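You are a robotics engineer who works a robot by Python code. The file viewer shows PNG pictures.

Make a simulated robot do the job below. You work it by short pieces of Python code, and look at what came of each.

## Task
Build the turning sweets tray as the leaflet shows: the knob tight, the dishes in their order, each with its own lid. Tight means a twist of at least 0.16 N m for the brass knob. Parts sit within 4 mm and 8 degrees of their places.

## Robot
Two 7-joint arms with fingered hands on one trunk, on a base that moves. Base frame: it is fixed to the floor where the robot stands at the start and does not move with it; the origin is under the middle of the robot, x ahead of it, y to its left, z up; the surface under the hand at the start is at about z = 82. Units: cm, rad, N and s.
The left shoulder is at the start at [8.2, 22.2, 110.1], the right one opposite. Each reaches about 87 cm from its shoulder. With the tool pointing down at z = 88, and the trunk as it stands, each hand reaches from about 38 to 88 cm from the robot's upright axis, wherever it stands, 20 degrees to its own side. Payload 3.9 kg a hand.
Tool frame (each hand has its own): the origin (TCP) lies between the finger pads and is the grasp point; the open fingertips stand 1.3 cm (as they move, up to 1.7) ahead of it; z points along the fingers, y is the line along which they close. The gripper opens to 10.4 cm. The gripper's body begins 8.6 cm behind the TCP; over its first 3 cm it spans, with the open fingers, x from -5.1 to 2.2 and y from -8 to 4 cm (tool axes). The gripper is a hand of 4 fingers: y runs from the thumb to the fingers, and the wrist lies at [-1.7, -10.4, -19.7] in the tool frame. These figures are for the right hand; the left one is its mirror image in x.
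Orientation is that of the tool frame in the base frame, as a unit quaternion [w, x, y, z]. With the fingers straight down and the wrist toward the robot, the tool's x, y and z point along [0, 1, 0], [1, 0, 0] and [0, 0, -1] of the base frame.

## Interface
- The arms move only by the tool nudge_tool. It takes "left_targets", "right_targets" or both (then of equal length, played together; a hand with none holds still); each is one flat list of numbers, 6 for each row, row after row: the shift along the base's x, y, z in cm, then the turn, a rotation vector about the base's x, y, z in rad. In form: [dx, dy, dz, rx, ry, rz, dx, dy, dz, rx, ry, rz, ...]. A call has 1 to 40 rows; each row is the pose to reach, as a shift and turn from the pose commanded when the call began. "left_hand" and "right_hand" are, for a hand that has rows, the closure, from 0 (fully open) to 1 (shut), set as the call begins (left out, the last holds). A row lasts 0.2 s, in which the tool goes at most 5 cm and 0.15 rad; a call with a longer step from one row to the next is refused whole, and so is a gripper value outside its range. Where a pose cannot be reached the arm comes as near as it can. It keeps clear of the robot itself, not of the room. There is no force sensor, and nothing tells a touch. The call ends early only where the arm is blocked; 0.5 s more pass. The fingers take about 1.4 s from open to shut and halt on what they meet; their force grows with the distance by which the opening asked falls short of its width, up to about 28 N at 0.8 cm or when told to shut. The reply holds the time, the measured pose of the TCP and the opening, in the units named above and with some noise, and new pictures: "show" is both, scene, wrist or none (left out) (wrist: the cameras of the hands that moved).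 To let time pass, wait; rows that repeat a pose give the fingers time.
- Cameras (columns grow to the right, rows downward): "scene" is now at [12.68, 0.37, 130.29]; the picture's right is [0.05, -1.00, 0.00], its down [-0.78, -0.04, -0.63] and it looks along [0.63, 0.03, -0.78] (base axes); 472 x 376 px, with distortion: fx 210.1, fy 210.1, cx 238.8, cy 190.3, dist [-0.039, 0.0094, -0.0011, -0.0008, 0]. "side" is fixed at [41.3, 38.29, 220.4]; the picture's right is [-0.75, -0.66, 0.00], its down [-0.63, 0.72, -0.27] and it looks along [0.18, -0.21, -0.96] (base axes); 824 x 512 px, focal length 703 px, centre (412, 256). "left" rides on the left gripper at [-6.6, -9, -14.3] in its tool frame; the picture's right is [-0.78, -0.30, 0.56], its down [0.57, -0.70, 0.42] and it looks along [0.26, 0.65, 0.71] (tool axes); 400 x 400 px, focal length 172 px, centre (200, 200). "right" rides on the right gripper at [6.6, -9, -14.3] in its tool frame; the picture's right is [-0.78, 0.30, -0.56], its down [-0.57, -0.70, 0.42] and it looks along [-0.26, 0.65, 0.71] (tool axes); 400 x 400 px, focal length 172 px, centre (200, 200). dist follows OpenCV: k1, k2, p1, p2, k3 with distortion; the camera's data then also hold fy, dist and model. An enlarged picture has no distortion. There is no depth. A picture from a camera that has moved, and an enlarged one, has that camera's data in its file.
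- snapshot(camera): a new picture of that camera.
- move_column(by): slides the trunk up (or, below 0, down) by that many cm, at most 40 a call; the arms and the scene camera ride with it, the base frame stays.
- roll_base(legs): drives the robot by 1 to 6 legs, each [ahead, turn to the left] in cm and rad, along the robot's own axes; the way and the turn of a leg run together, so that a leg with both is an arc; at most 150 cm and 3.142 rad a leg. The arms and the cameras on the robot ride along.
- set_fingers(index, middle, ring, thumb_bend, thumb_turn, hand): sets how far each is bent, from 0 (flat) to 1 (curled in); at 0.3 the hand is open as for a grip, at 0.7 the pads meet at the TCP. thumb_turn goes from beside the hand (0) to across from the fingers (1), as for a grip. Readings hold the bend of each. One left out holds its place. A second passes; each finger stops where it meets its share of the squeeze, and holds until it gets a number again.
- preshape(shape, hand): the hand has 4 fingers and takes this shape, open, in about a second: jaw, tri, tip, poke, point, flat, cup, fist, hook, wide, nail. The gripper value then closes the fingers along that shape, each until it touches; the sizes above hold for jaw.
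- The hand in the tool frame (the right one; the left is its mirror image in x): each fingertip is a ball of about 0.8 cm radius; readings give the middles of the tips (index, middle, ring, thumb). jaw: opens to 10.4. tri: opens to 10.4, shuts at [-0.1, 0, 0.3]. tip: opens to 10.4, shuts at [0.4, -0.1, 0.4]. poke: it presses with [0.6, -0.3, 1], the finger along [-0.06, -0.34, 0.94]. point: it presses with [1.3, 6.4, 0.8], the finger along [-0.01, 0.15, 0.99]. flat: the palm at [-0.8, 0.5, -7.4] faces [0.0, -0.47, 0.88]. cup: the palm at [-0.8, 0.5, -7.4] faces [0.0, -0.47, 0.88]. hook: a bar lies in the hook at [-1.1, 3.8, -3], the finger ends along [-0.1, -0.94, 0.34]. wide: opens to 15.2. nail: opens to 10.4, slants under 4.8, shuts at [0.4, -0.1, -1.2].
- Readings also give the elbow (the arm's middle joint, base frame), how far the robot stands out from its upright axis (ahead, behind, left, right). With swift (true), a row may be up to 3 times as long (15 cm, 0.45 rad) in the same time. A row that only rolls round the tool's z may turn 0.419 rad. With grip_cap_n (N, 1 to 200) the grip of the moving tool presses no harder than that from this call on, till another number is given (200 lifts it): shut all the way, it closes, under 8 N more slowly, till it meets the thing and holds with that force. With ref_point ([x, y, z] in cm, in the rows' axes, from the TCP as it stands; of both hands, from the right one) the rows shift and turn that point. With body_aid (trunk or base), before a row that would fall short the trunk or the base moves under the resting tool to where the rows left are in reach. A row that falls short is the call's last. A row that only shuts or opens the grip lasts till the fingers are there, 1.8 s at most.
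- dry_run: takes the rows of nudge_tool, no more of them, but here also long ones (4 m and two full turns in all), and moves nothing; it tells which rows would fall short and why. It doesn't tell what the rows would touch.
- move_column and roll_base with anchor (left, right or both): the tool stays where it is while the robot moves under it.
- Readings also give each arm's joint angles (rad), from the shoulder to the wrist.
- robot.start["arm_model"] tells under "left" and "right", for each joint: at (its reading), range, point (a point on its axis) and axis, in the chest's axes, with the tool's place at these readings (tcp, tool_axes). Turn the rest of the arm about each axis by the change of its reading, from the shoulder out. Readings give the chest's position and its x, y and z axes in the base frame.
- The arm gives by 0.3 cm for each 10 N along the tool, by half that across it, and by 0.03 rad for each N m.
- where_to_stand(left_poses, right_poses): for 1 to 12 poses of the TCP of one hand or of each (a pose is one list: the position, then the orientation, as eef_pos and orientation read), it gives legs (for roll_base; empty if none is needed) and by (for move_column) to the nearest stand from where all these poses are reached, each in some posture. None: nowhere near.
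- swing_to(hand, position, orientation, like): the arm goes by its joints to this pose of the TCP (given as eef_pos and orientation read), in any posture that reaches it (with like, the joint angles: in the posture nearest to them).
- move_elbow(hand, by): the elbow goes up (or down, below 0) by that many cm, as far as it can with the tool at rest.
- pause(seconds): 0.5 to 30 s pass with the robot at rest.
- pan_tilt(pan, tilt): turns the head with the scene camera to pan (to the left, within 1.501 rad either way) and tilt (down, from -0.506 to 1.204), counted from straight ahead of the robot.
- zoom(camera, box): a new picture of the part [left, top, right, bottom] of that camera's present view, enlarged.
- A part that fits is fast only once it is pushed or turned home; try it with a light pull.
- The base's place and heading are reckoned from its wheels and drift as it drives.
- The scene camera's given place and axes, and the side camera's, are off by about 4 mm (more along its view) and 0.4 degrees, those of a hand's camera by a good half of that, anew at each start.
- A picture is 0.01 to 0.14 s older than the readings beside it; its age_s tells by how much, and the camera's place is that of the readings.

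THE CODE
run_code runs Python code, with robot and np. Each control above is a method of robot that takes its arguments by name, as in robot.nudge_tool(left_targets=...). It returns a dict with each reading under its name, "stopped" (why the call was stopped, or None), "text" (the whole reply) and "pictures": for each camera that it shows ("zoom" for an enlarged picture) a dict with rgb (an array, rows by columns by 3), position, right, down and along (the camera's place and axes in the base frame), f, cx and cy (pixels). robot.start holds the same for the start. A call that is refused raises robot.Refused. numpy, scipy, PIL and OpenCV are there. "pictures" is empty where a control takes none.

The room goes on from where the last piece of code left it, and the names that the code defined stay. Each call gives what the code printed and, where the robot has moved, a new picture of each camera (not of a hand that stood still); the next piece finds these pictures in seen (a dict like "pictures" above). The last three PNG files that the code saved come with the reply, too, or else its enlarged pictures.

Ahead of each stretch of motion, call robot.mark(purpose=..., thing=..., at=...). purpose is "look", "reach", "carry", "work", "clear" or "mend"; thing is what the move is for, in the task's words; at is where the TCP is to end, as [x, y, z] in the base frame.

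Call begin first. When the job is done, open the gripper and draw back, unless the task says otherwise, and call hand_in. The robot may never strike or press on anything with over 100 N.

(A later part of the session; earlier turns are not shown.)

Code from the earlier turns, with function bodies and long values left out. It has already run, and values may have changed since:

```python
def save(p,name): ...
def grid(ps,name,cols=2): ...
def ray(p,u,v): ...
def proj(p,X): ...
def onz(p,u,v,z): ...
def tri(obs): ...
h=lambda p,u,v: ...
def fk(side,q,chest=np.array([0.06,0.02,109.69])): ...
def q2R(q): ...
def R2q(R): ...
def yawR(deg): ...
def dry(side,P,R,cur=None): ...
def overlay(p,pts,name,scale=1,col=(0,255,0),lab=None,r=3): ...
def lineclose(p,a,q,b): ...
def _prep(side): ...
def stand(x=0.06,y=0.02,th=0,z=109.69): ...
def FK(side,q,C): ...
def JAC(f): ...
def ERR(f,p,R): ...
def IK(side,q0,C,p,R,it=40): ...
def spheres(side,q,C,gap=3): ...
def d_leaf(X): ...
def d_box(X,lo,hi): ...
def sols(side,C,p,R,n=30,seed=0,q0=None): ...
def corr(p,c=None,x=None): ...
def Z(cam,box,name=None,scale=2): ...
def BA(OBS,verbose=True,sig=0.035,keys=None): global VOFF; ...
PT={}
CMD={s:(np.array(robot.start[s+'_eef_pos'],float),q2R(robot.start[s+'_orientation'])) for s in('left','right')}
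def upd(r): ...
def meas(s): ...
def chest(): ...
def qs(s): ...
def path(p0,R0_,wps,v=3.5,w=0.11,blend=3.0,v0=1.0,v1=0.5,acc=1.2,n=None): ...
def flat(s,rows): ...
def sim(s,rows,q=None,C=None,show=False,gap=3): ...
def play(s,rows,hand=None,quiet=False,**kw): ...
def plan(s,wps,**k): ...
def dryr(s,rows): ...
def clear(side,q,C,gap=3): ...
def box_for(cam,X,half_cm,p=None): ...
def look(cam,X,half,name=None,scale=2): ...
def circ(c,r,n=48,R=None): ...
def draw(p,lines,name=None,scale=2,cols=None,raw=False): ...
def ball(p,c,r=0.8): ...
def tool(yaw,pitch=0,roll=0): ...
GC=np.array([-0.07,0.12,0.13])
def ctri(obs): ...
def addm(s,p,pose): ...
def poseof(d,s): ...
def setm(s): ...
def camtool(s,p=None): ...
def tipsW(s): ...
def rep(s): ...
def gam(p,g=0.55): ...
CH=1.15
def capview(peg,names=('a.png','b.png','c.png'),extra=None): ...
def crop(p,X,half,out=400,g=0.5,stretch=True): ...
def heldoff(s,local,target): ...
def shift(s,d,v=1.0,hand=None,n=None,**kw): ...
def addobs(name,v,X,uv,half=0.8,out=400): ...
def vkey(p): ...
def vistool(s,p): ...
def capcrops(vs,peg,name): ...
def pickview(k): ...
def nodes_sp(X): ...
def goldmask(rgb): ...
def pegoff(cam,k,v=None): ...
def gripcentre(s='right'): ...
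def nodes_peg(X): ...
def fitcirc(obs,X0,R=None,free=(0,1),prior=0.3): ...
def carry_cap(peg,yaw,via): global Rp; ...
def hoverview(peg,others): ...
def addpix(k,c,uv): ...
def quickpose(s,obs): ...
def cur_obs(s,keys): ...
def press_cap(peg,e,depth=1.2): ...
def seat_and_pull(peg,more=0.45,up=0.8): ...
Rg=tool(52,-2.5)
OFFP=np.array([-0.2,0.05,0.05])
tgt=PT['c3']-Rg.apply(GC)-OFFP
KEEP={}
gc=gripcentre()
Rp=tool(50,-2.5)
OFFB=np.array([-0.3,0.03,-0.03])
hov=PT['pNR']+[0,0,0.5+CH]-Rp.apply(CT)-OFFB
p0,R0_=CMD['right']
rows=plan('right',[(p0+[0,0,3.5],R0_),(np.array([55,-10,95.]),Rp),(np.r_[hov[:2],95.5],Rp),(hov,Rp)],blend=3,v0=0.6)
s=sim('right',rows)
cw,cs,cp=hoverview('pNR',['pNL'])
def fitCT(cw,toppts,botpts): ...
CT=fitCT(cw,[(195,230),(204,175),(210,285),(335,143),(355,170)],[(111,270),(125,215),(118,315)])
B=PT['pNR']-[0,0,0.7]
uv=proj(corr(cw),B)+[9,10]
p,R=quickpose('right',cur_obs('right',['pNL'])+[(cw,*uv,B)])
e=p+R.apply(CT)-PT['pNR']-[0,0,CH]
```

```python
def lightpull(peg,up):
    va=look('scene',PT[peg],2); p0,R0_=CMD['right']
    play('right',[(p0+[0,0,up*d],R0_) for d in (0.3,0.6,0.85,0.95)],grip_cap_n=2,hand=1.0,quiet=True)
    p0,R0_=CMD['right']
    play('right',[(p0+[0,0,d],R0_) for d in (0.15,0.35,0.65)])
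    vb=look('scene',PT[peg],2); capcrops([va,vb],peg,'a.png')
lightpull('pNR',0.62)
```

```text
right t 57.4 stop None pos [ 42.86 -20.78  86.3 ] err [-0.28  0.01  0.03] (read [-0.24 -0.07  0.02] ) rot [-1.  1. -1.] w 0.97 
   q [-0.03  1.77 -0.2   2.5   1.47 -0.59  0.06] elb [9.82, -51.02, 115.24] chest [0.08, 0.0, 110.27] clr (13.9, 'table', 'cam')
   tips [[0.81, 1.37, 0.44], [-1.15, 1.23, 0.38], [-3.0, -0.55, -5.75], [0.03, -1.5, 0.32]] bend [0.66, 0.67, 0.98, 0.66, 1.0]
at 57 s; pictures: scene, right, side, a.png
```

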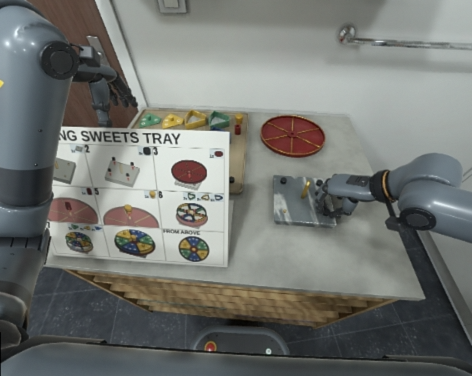

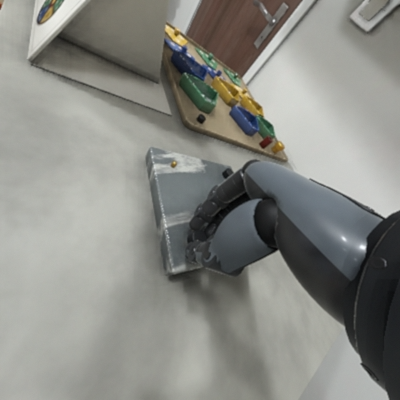

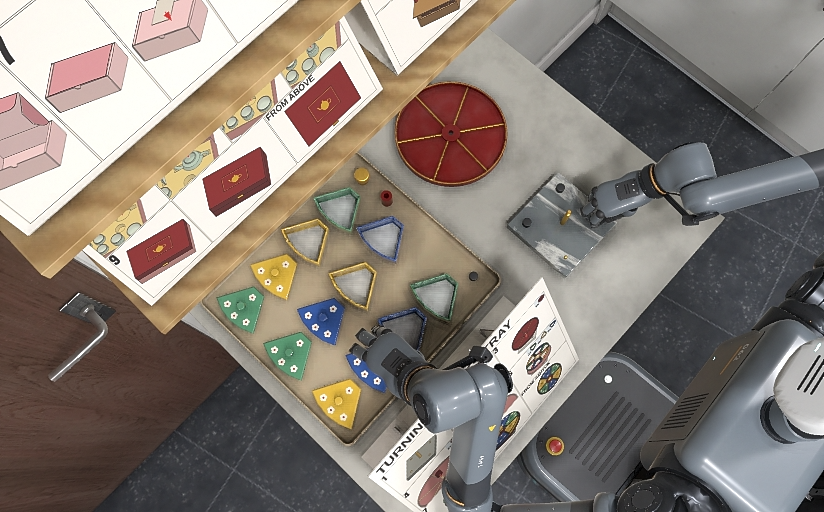

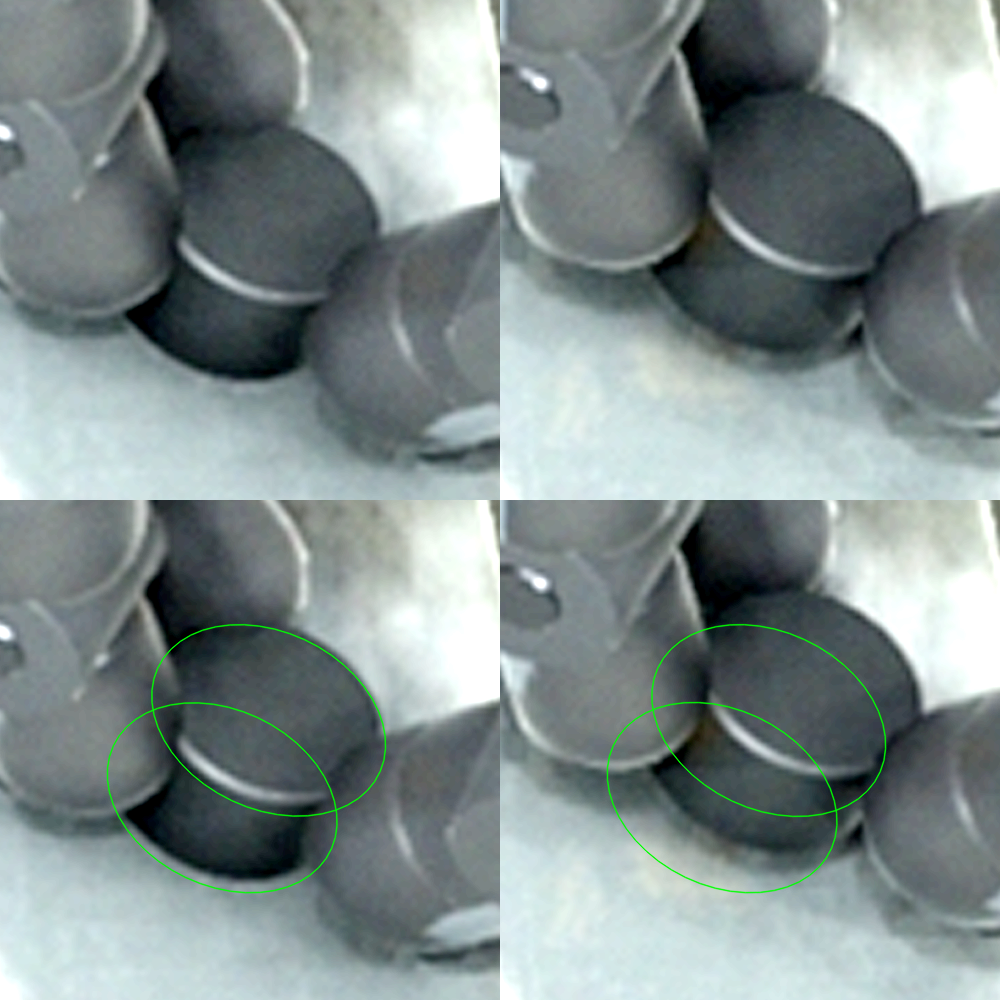

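```python
def toppress(z0=None,depth=0.95):
    p0,R0_=CMD['right']
    play('right',[(p0+[0,0,d],R0_) for d in (0.05,0.1,0.6,1.0)],hand=0.78,quiet=True)
    p0,R0_=CMD['right']
    play('right',[(p0+[0,0,d],R0_) for d in (0,0,-0.25,-0.5,-0.75,-depth)],hand=0.97)
def pulltest(peg,zg=85.66):
    p0,R0_=CMD['right']; zc=zg-p0[2]
    play('right',[(p0+[0,0,d],R0_) for d in (0.6,1.0,0.9,0.5,zc)],hand=0.78,quiet=True)
    play('right',[CMD['right']],hand=1.0,grip_cap_n=2,quiet=True)
    va=look('scene',PT[peg],2); p0,R0_=CMD['right']
    play('right',[(p0+[0,0,d],R0_) for d in (0.15,0.35,0.6)])
    vb=look('scene',PT[peg],2); capcrops([va,vb],peg,'a.png')
robot.mark(purpose='mend',thing='third black cap',at=[43.0,-20.8,85.7])
p0,R0_=CMD['right']; print(p0)
play('right',[(p0+[0,0,d],R0_) for d in (0.35,0.55,0.25,-0.15,-0.5,-0.8)],grip_cap_n=12,hand=1.0)
robot.mark(purpose='work',thing='third black cap',at=[43.0,-20.8,86.4])
toppress(); vc=look('scene',PT['pNR'],2); capcrops([vc],'pNR','b.png')
pulltest('pNR')
```

```text
[ 43.14 -20.79  86.27]
right t 59.0 stop None pos [ 43.07 -20.75  85.6 ] err [-0.07  0.04  0.13] (read [-0.17  0.02  0.13] ) rot [-1.  0.  1.] w 0.98 
   q [-0.    1.73 -0.24  2.49  1.43 -0.61  0.07] elb [9.6, -51.09, 114.21] chest [-0.14, 0.09, 110.12] clr (13.0, 'table', 'cam')
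   tips [[0.81, 1.1, 0.39], [-1.09, 1.06, 0.26], [-2.94, -0.34, -6.47], [-0.08, -1.3, 0.28]] bend [0.68, 0.68, 1.0, 0.66, 1.0]
right t 63.3 stop None pos [ 43.01 -20.55  86.46] err [-0.13  0.24  0.94] (read [-0.14 -0.07  0.97] ) rot [-4. -7. -1.] w 0.97 
   q [ 0.    1.75 -0.22  2.49  1.45 -0.61  0.07] elb [9.78, -51.18, 114.41] chest [-0.18, 0.04, 110.11] clr (13.8, 'table', 'cam')
   tips [[0.85, 0.8, 0.34], [-1.02, 1.03, 0.2], [-2.91, -0.43, -6.39], [0.02, -0.69, 0.06]] bend [0.7, 0.7, 1.0, 0.67, 1.0]
right t 66.8 stop None pos [ 43.   -20.62  86.35] err [-0.15  0.17  0.09] (read [-0.03 -0.13 -0.06] ) rot [-0. -0. -0.] w 1.12 
   q [-0.02  1.76 -0.2   2.49  1.47 -0.59  0.06] elb [9.81, -50.8, 115.05] chest [0.07, -0.0, 110.19] clr (13.7, 'table', 'cam')
   tips [[0.86, 1.42, 0.28], [-1.07, 1.11, 0.31], [-2.98, -0.65, -5.72], [0.0, -1.33, 0.23]] bend [0.66, 0.67, 0.97, 0.65, 1.0]
at 67 s; pictures: scene, side, b.png, a.png
```

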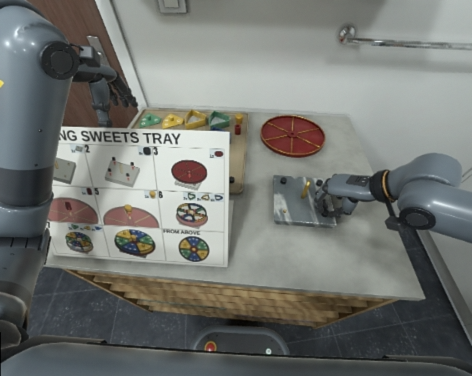

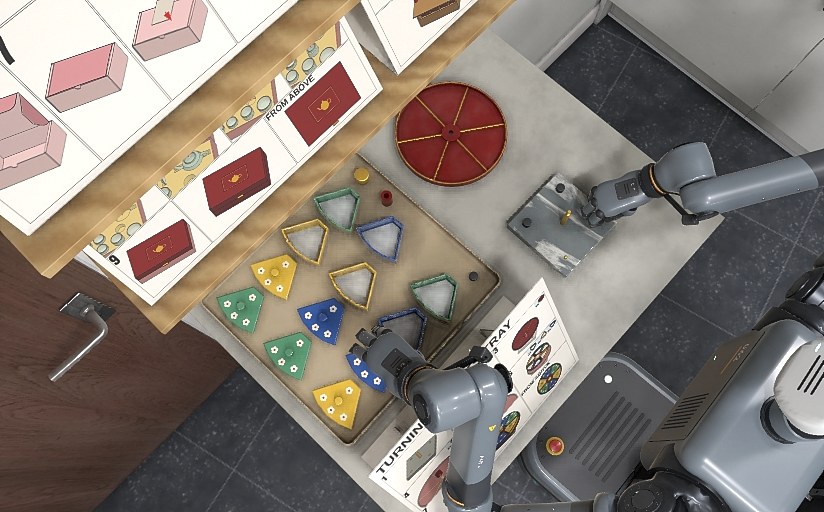

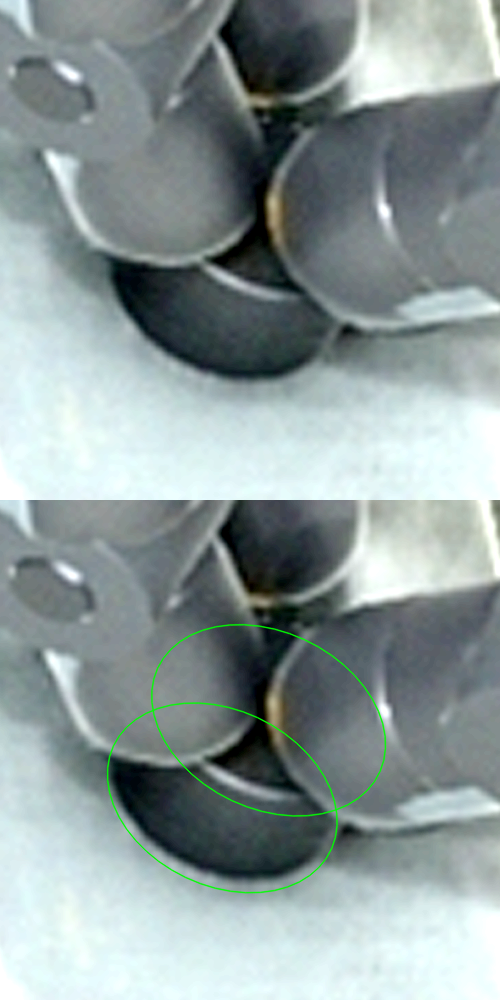

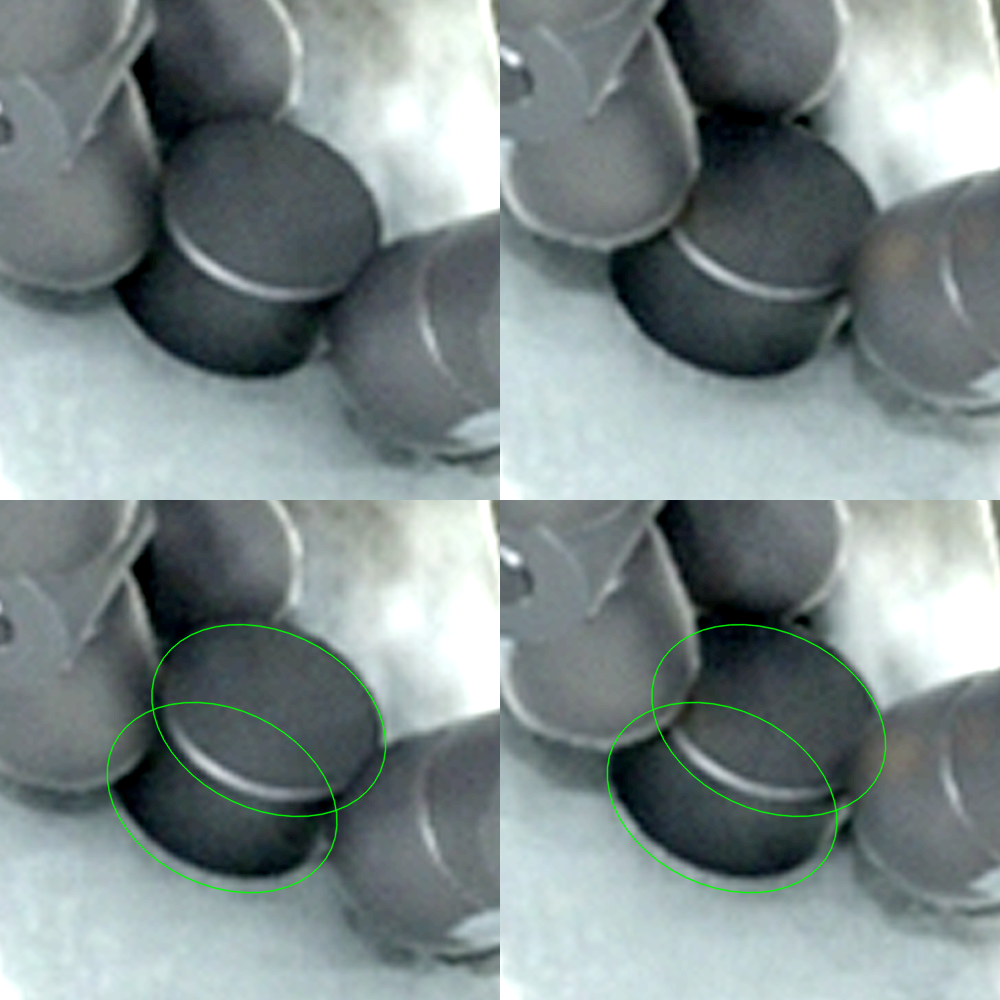

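```python
robot.mark(purpose='reach',thing='fourth black cap',at=[55.1,4.4,83.8])
Rg=tool(133,-2.5); tgt=PT['c4']-Rg.apply(GC)-OFFP; p0,R0_=CMD['right']
rows=plan('right',[(np.r_[p0[:2],93.5],tool(55,-2.5)),(np.array([51,-10,96.]),tool(95,-2.5)),(tgt+[0,-1,7],tool(128,-2.5)),(tgt+[0,0,3.2],Rg)],blend=3,w=0.13); print(len(rows),sim('right',rows+[(tgt,Rg)]),dryr('right',rows))
play('right',rows,hand=0.68,grip_cap_n=12)
V5=pickview('c4')
```

```text
17 (array([ 1.18,  0.38, -0.88,  1.18,  1.8 , -1.61, -1.37]), (10.2, 'leaf', 'fing', 10), np.float64(0.02), array([ 36.52, -24.71, 102.64])) every row is in reach
right fingertips at the last pose, as now bent (base frame): [[53.7, 4.6, 86.7], [55.3, 5.7, 86.5], [58.0, 5.6, 92.6], [56.2, 3.1, 86.5]]
right t 70.5 stop None pos [55.    4.11 86.98] err [-0.34 -0.07  0.08] (read [-0.22  0.02 -0.12] ) rot [ 1. -4. -2.] w 3.3 
   q [ 1.22  0.41 -0.86  1.22  1.84 -1.64 -1.33] elb [36.91, -25.42, 104.25] chest [0.1, -0.06, 110.32] clr (11.5, 'leaf', 'fore')
   tips [[0.9, 2.42, 0.4], [-1.11, 2.42, 0.35], [-3.0, -0.65, -5.36], [0.0, -2.46, 0.31]] bend [0.57, 0.57, 0.95, 0.57, 1.0]
at 71 s; pictures: scene, right, side, a.png
```

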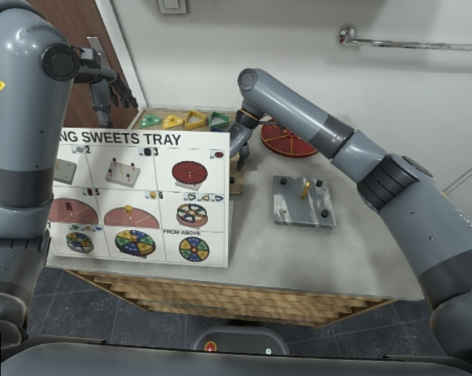

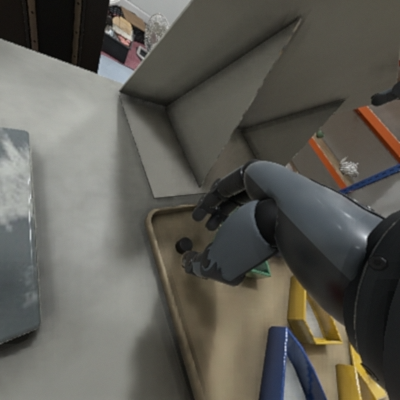

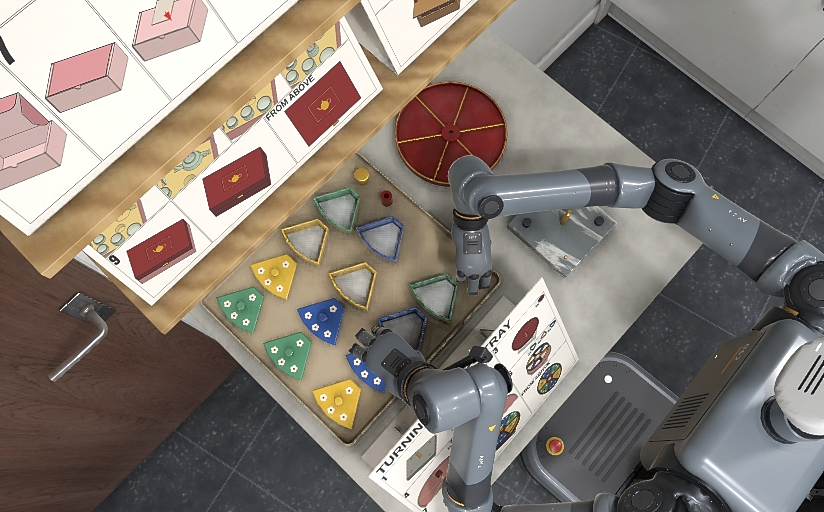

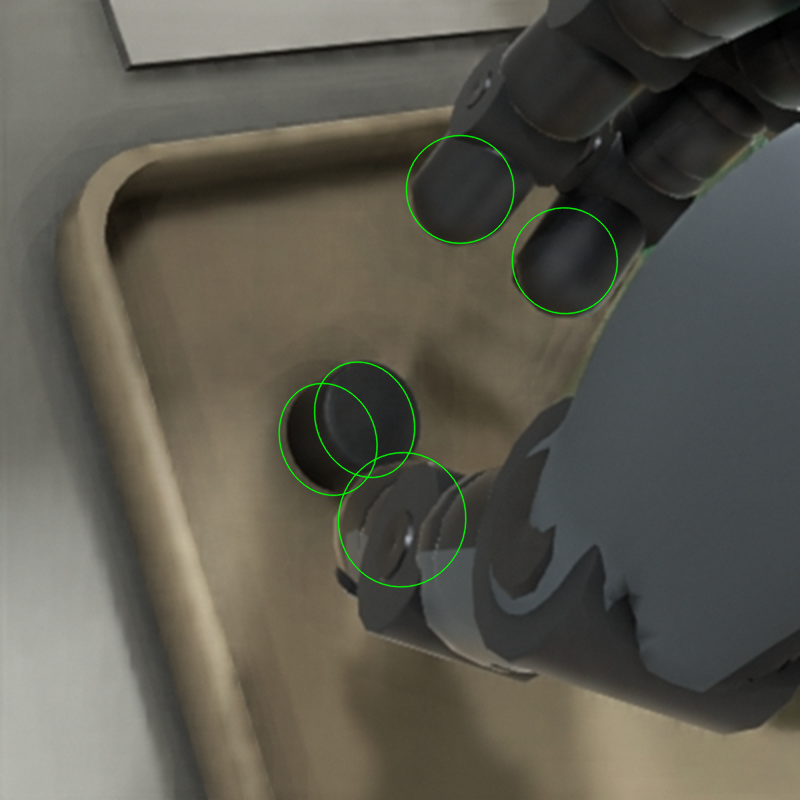

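```python
KEEP['stand']=look('right',[42,15,92],25)
shift('right',[0.13,0.15,-3.1],v=1.2)
play('right',[CMD['right']],hand=1.0,grip_cap_n=12); gc=gripcentre(); print(gc)
CT=np.r_[gc[0]-[0.1,0],0.2]; assert 1.3<gc[1]<1.7
robot.mark(purpose='carry',thing='fourth black cap',at=[43.5,-10.4,85.7])
Rp=tool(90,-2.5); OFFB=np.array([-0.3,0.05,-0.03]); hov=PT['pNL']+[0,0,0.5+CH]-Rp.apply(CT)-OFFB; p0,R0_=CMD['right']
rows=plan('right',[(p0+[0,0,3.5],R0_),(np.array([47,-4.5,90.]),tool(108,-2.5)),(hov+[0,0.5,3],Rp),(hov,Rp)],blend=3,v0=0.6); s=sim('right',rows); print(len(rows),s)
print(min(np.hypot(*(X[:2]-PT['sp'][:2]))-r for p,R in rows for X,r in [(p+R.apply([0,-5,-7]),2.3),(p+R.apply([-3,0,-5.5]),1.2),(p+R.apply([0,-3,-2]),1.2)]))
assert s[1][0]>2.5 and s[2]<0.1
play('right',rows)
cw,cs,cp=hoverview('pNL',[]); print(gripcentre())
```

```text
right t 71.6 stop None pos [55.18  4.36 84.01] err [-0.29  0.02  0.21] (read [-0.08  0.06  0.03] ) rot [ 2. -3. -4.] w 3.3 
   q [ 1.18  0.38 -0.88  1.18  1.8  -1.61 -1.37] elb [36.44, -24.72, 102.79] chest [0.09, -0.07, 110.33] clr (11.3, 'table', 'cam')
   tips [[0.9, 2.42, 0.4], [-1.11, 2.42, 0.35], [-3.0, -0.65, -5.36], [0.0, -2.46, 0.31]] bend [0.57, 0.57, 0.95, 0.57, 1.0]
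right t 73.5 stop None pos [55.15  4.37 83.98] err [-0.31  0.03  0.18] (read [-0.1   0.07 -0.01] ) rot [ 2. -3. -3.] w 1.04 
   q [ 1.18  0.38 -0.89  1.18  1.8  -1.61 -1.37] elb [36.44, -24.72, 102.79] chest [0.08, -0.06, 110.32] clr (11.3, 'table', 'cam')
   tips [[0.85, 1.09, 0.38], [-1.12, 1.01, 0.38], [-2.97, -0.65, -5.97], [0.03, -1.49, 0.2]] bend [0.68, 0.69, 0.99, 0.64, 1.0]
(array([-0.09, -0.03]), np.float64(1.463814377792765))
13 (array([ 0.6 ,  1.21, -0.6 ,  2.28,  1.72, -1.13, -0.56]), (7.7, 'leaf', 'fing', 6), np.float64(0.02), array([ 21.09, -47.28, 103.36]))
1.8038483672240035
right t 76.6 stop None pos [ 43.21 -10.35  86.78] err [-0.39  0.08 -0.1 ] (read [-0.05 -0.13 -0.14] ) rot [2. 3. 2.] w 0.97 
   q [ 0.62  1.23 -0.63  2.28  1.74 -1.11 -0.57] elb [20.91, -47.12, 104.07] chest [0.11, -0.07, 110.3] clr (11.1, 'leaf', 'fing')
   tips [[0.85, 1.09, 0.38], [-1.12, 1.01, 0.38], [-3.07, -0.5, -6.43], [0.03, -1.49, 0.2]] bend [0.68, 0.69, 1.0, 0.64, 1.0]
by reading [-0.09  0.03  0.43]
(array([-0.09, -0.03]), np.float64(1.463814377792765))
at 77 s; pictures: scene, right, side, a.png
```

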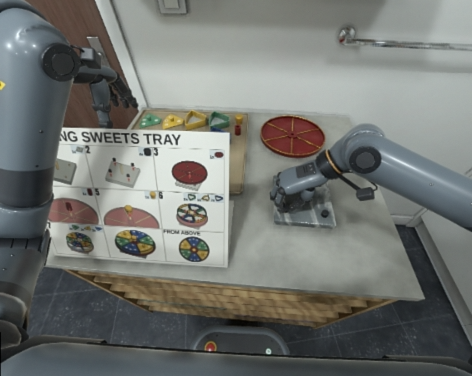

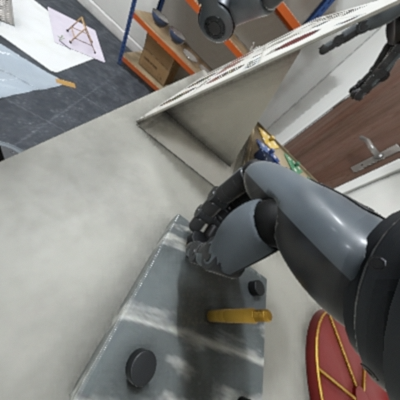

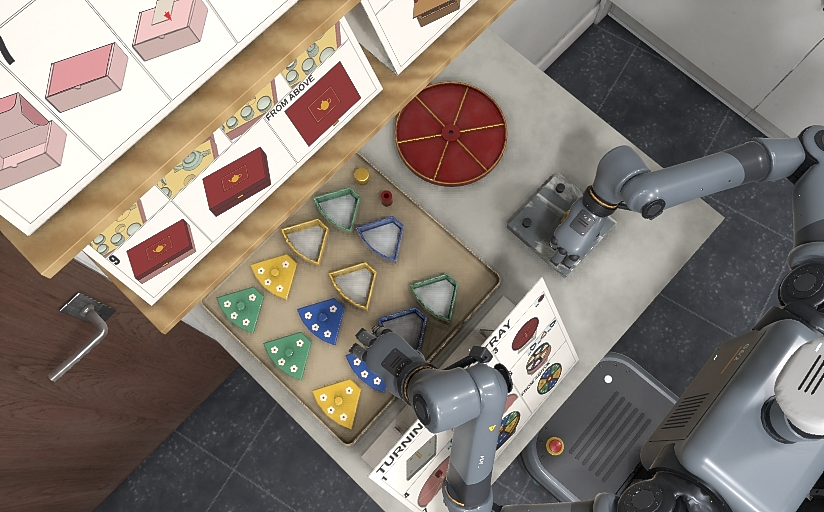

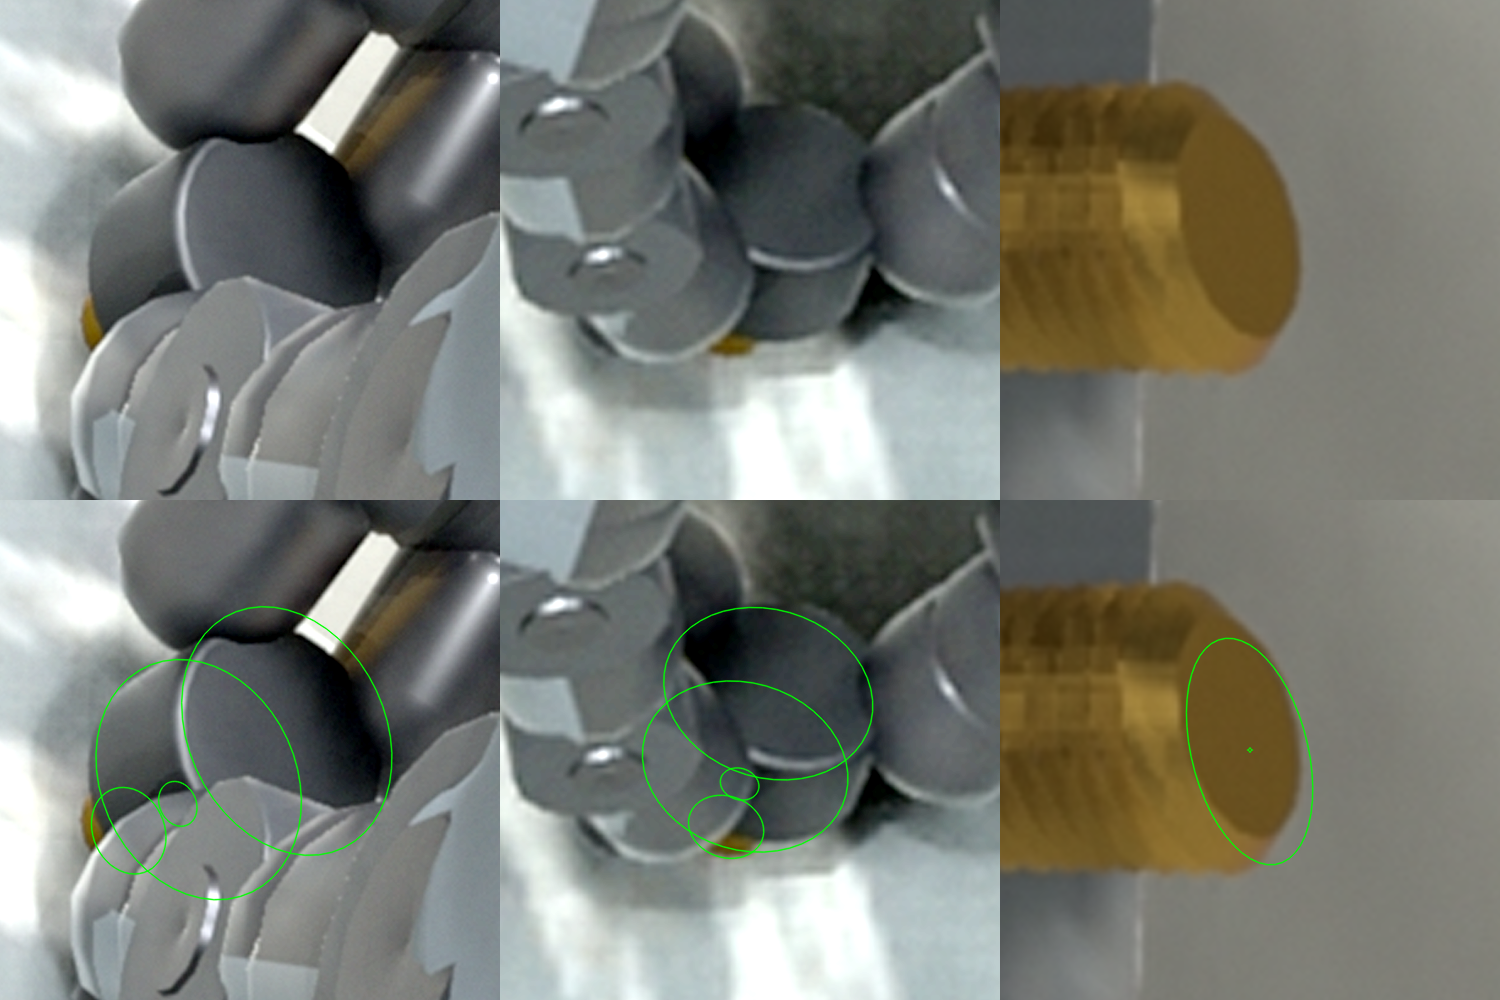

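```python
CT=fitCT(cw,[(171,220),(179,170),(190,285),(310,143),(335,165),(378,265)],[(88,260),(105,200),(98,315)])
addpix('sp',cp,(239,227)); B=PT['pNL']-[0,0,0.7]; uv=proj(corr(cw),B)+[-10,-5]
p,R=quickpose('right',cur_obs('right',['sp'])+[(cw,*uv,B)]); e=p+R.apply(CT)-PT['pNL']-[0,0,CH]; print(e,p-CMD['right'][0])
assert np.linalg.norm(e[:2])<0.35
press_cap('pNL',e,depth=0.92)
```

```text
CT [-0.14 -0.16  0.19] [-0.01 -0.   -0.04 -0.03 -0.03 -0.01  0.    0.03 -0.02]
[-0.06 -0.12  0.44] [-0.31  0.06 -0.09]
right t 78.1 stop None pos [ 43.44 -10.23  85.71] err [-0.22  0.08  0.18] (read [-0.09 -0.02  0.14] ) rot [4. 1. 2.] w 0.97 
   q [ 0.61  1.22 -0.65  2.27  1.71 -1.09 -0.58] elb [20.84, -46.87, 103.48] chest [0.05, -0.08, 110.31] clr (11.4, 'leaf', 'fing')
   tips [[0.85, 1.09, 0.38], [-1.04, 0.93, 0.24], [-3.07, -0.5, -6.43], [0.03, -1.49, 0.2]] bend [0.68, 0.69, 1.0, 0.64, 1.0]
[ 0.1   0.02 -0.65]
at 78 s; pictures: scene, right, side, a.png
```

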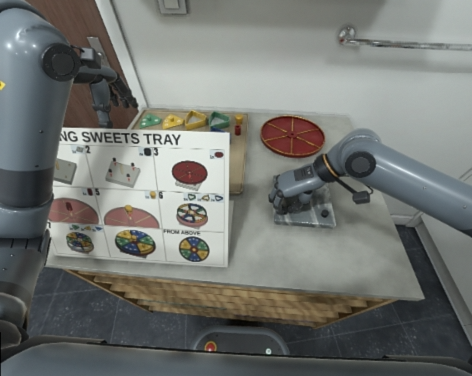

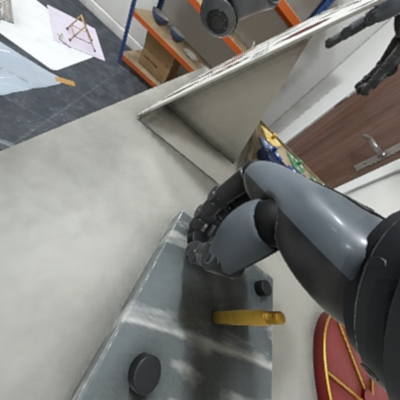

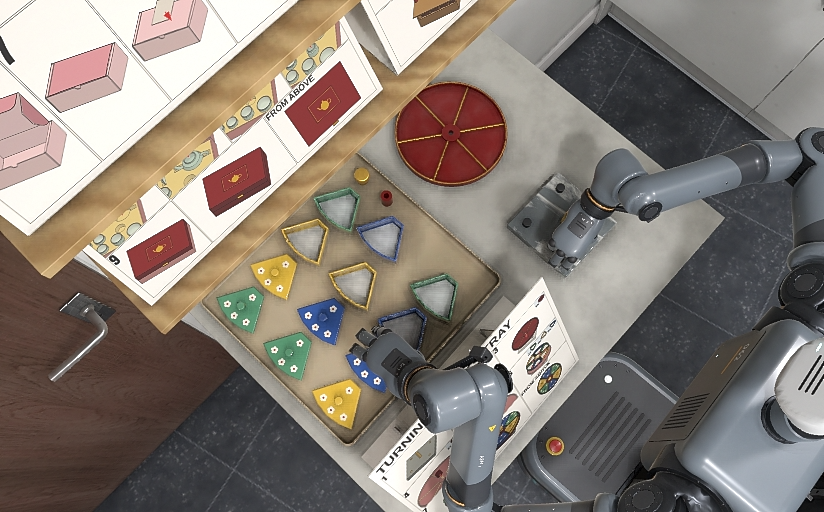

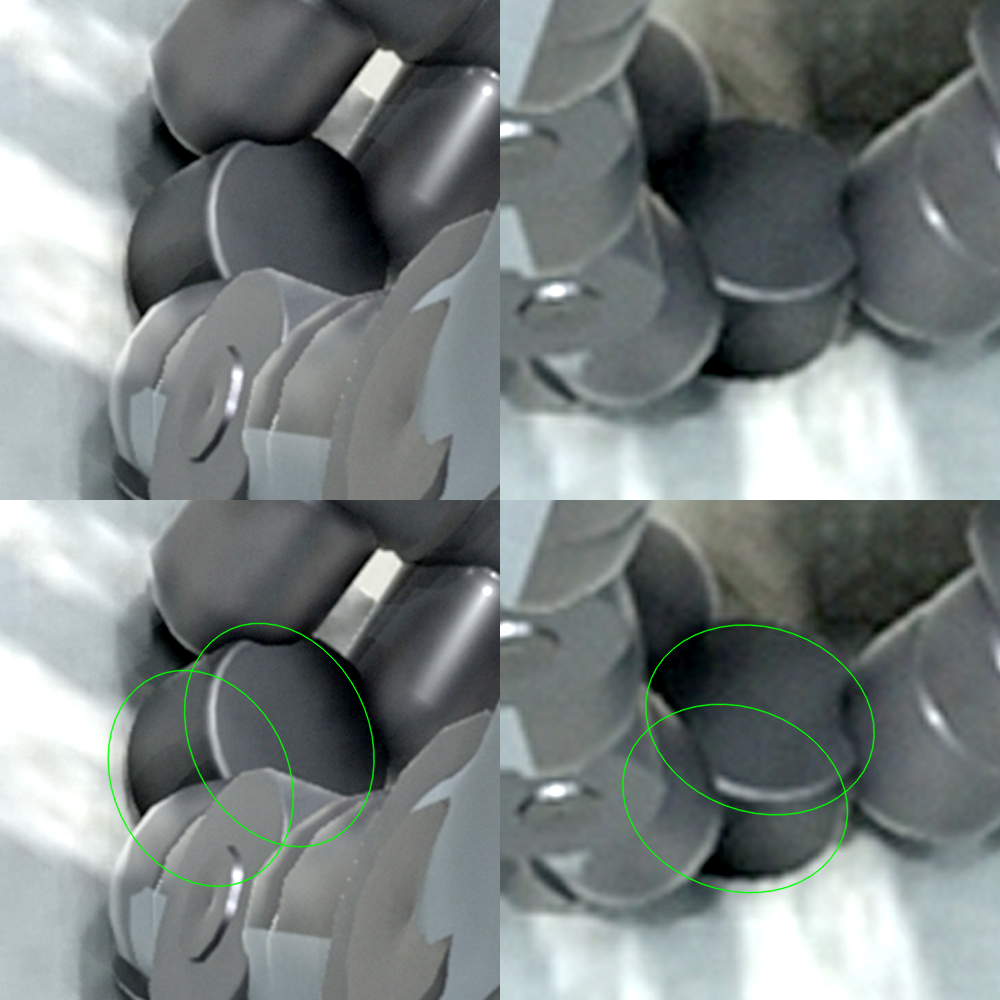

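```python
toppress(depth=1.0); pulltest('pNL')
```

```text
right t 82.3 stop None pos [ 43.52 -10.34  86.49] err [-0.14 -0.02  0.96] (read [-0.21 -0.08  0.95] ) rot [ 2. -9. -1.] w 0.62 
   q [ 0.62  1.22 -0.64  2.27  1.72 -1.1  -0.57] elb [21.01, -47.42, 103.86] chest [-0.12, 0.02, 110.35] clr (11.0, 'leaf', 'fing')
   tips [[0.68, 0.75, 0.37], [-1.1, 0.96, 0.37], [-3.03, -0.43, -6.3], [-0.09, -0.74, 0.07]] bend [0.71, 0.7, 1.0, 0.68, 1.0]
right t 86.0 stop None pos [ 43.39 -10.35  86.31] err [-0.27 -0.03  0.05] (read [-0.26 -0.13 -0.02] ) rot [4. 2. 2.] w 0.8 
   q [ 0.61  1.22 -0.63  2.28  1.72 -1.1  -0.58] elb [20.81, -47.31, 103.43] chest [0.07, -0.1, 110.4] clr (11.2, 'leaf', 'fing')
   tips [[0.82, 1.23, 0.38], [-1.06, 1.09, 0.49], [-2.95, -0.74, -5.68], [-0.05, -1.52, 0.25]] bend [0.67, 0.68, 0.97, 0.67, 1.0]
at 86 s; pictures: scene, right, side, a.png
```

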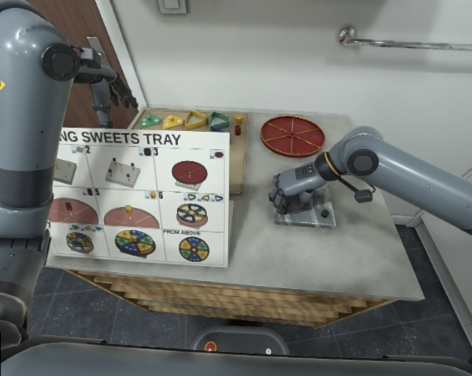

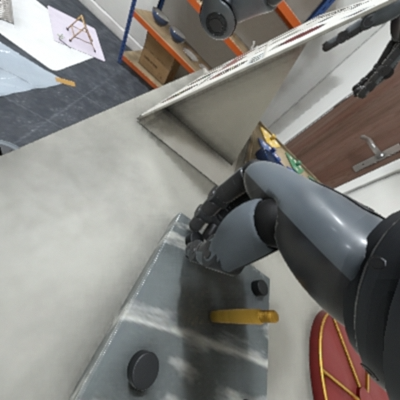

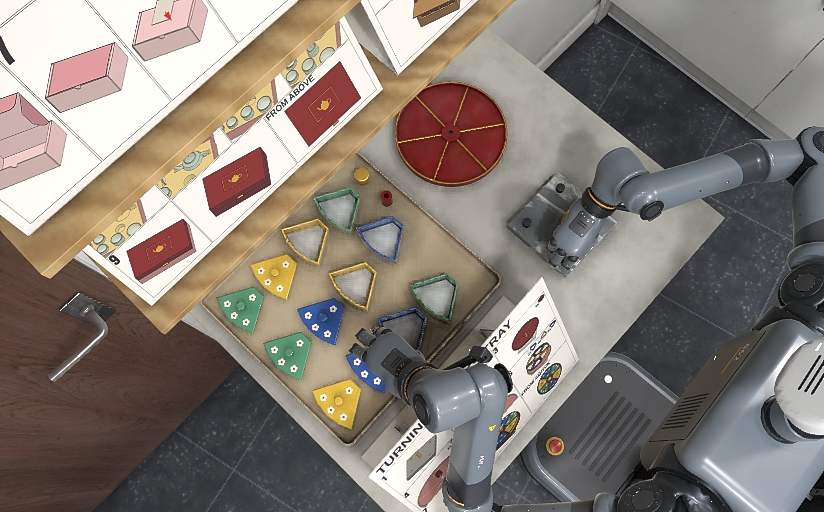

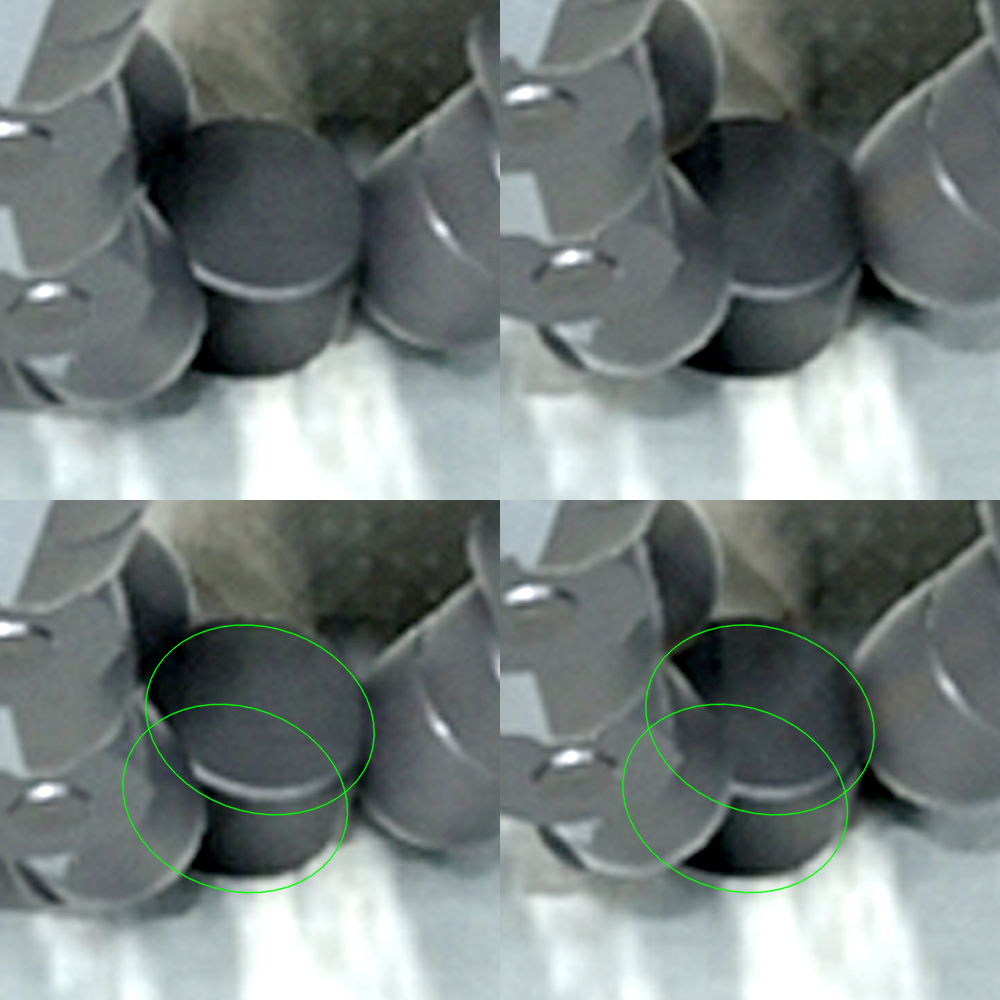

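```python
robot.mark(purpose='work',thing='first black cap',at=[53.9,-10.9,86.4])
p0,R0_=CMD['right']; Rp=tool(85,-2.5); t=np.r_[(PT['pFL']-Rp.apply([-0.05,0.05,0]))[:2]+[0.25,-0.03],86.9]
rows=plan('right',[(p0+[0,0.5,2.5],R0_),(np.array([48.7,-6.5,89.8]),R0_),(t+[0,0.5,2],Rp),(t,Rp)],blend=2,v=2.8)
print(len(rows),sim('right',rows),min(np.linalg.norm(X-np.r_[PT['sp'][:2],min(X[2],91.1)])-r-0.45 for p,R in rows for X,r in [(p+R.apply([0,-5.5,-7]),2.3),(p+R.apply([-3,0,-5.5]),1.2),(p+R.apply([0,-3,-1.7]),1.2),(p+R.apply([0,-4.5,-4]),1.5)]))
play('right',rows,hand=0.93)
v=look('scene',PT['pFL'],2); v2=look('right',PT['pFL'],2); capcrops([v,v2],'pFL','a.png')
```

```text
9 (array([ 0.81,  1.03, -0.7 ,  1.9 ,  1.71, -1.19, -0.63]), (9.9, 'leaf', 'fing', 1), np.float64(0.02), array([ 26.63, -43.4 , 102.71])) 2.351853354627595
right t 88.1 stop None pos [ 53.77 -10.92  86.96] err [-0.3   0.06  0.06] (read [-0.18 -0.11  0.13] ) rot [ 4. -3. -1.] w 0.72 
   q [ 0.81  1.04 -0.7   1.91  1.72 -1.19 -0.64] elb [26.67, -43.52, 102.83] chest [0.05, -0.08, 110.29] clr (11.9, 'table', 'elb')
   tips [[0.82, 1.23, 0.38], [-1.06, 1.09, 0.49], [-3.03, -0.73, -5.41], [-0.02, -1.25, 0.28]] bend [0.67, 0.68, 0.95, 0.67, 1.0]
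at 88 s; pictures: scene, right, side, a.png
```

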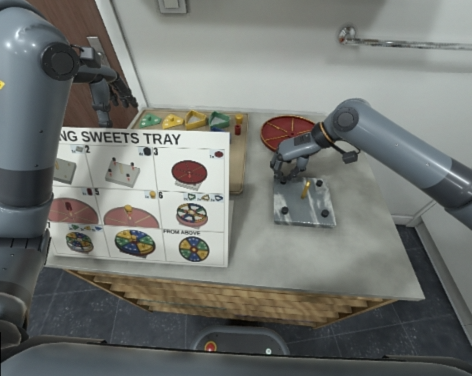

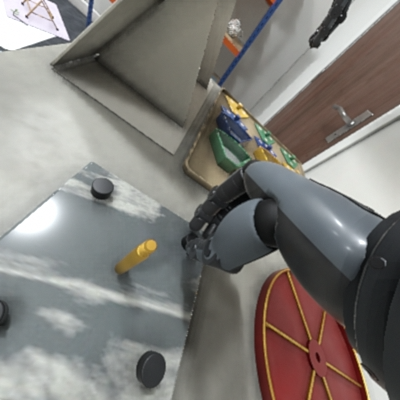

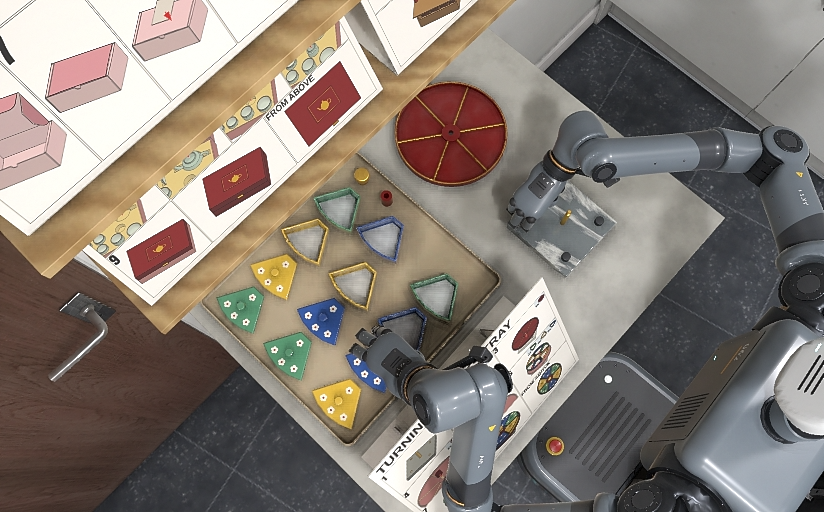

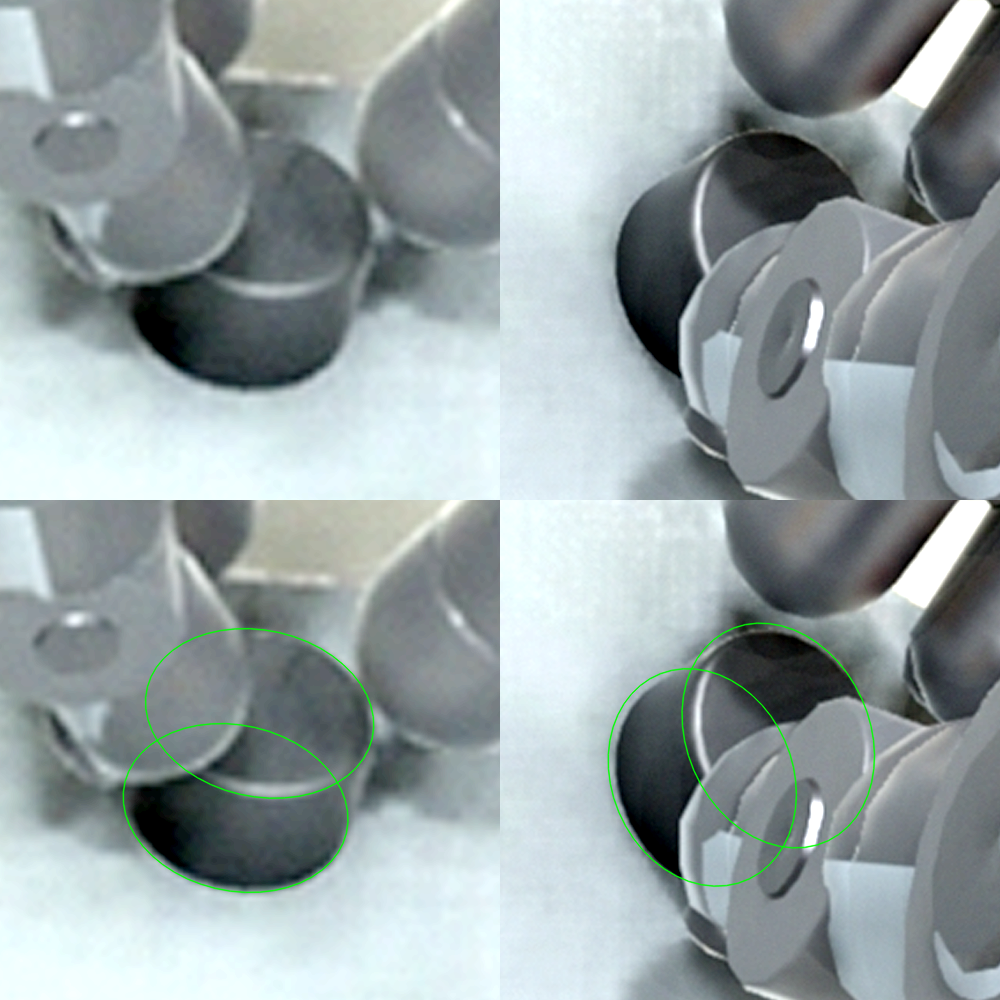

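```python
p0,R0_=CMD['right']
play('right',[(p0+[0.1,0,d],R0_) for d in (-0.2,-0.45,-0.75,-1.05,-1.3,-1.4,-1.4,-0.9,-0.2,0.6)],hand=0.97)
PC=PT['hub'].copy()
pa=look('side',PC,14); pb=look('scene',PC,13); pc=look('right',PC+[-6,0,0],8)
L=[circ(np.r_[PC[:2],z],r,96) for z,r in((84.05,11.9),(84.05,11.5),(82.3,11.9),(82.85,11.5))]
draw(pa,L,'a.png',2); draw(pb,L,'b.png',3); draw(pc,L,'c.png',2);
```

```text
right t 90.5 stop None pos [ 54.02 -10.92  87.52] err [-0.16  0.05  0.02] (read [-0.09 -0.06 -0.02] ) rot [ 1. -1. -0.] w 0.44 
   q [ 0.81  1.03 -0.69  1.9   1.72 -1.2  -0.63] elb [26.73, -43.04, 103.03] chest [0.05, -0.07, 110.29] clr (12.0, 'table', 'elb')
   tips [[0.77, 0.91, 0.41], [-1.01, 0.82, 0.43], [-3.06, -0.78, -5.54], [-0.03, -1.04, 0.19]] bend [0.69, 0.69, 0.96, 0.68, 1.0]
at 90 s; pictures: scene, right, side, a.png, b.png, c.png
```

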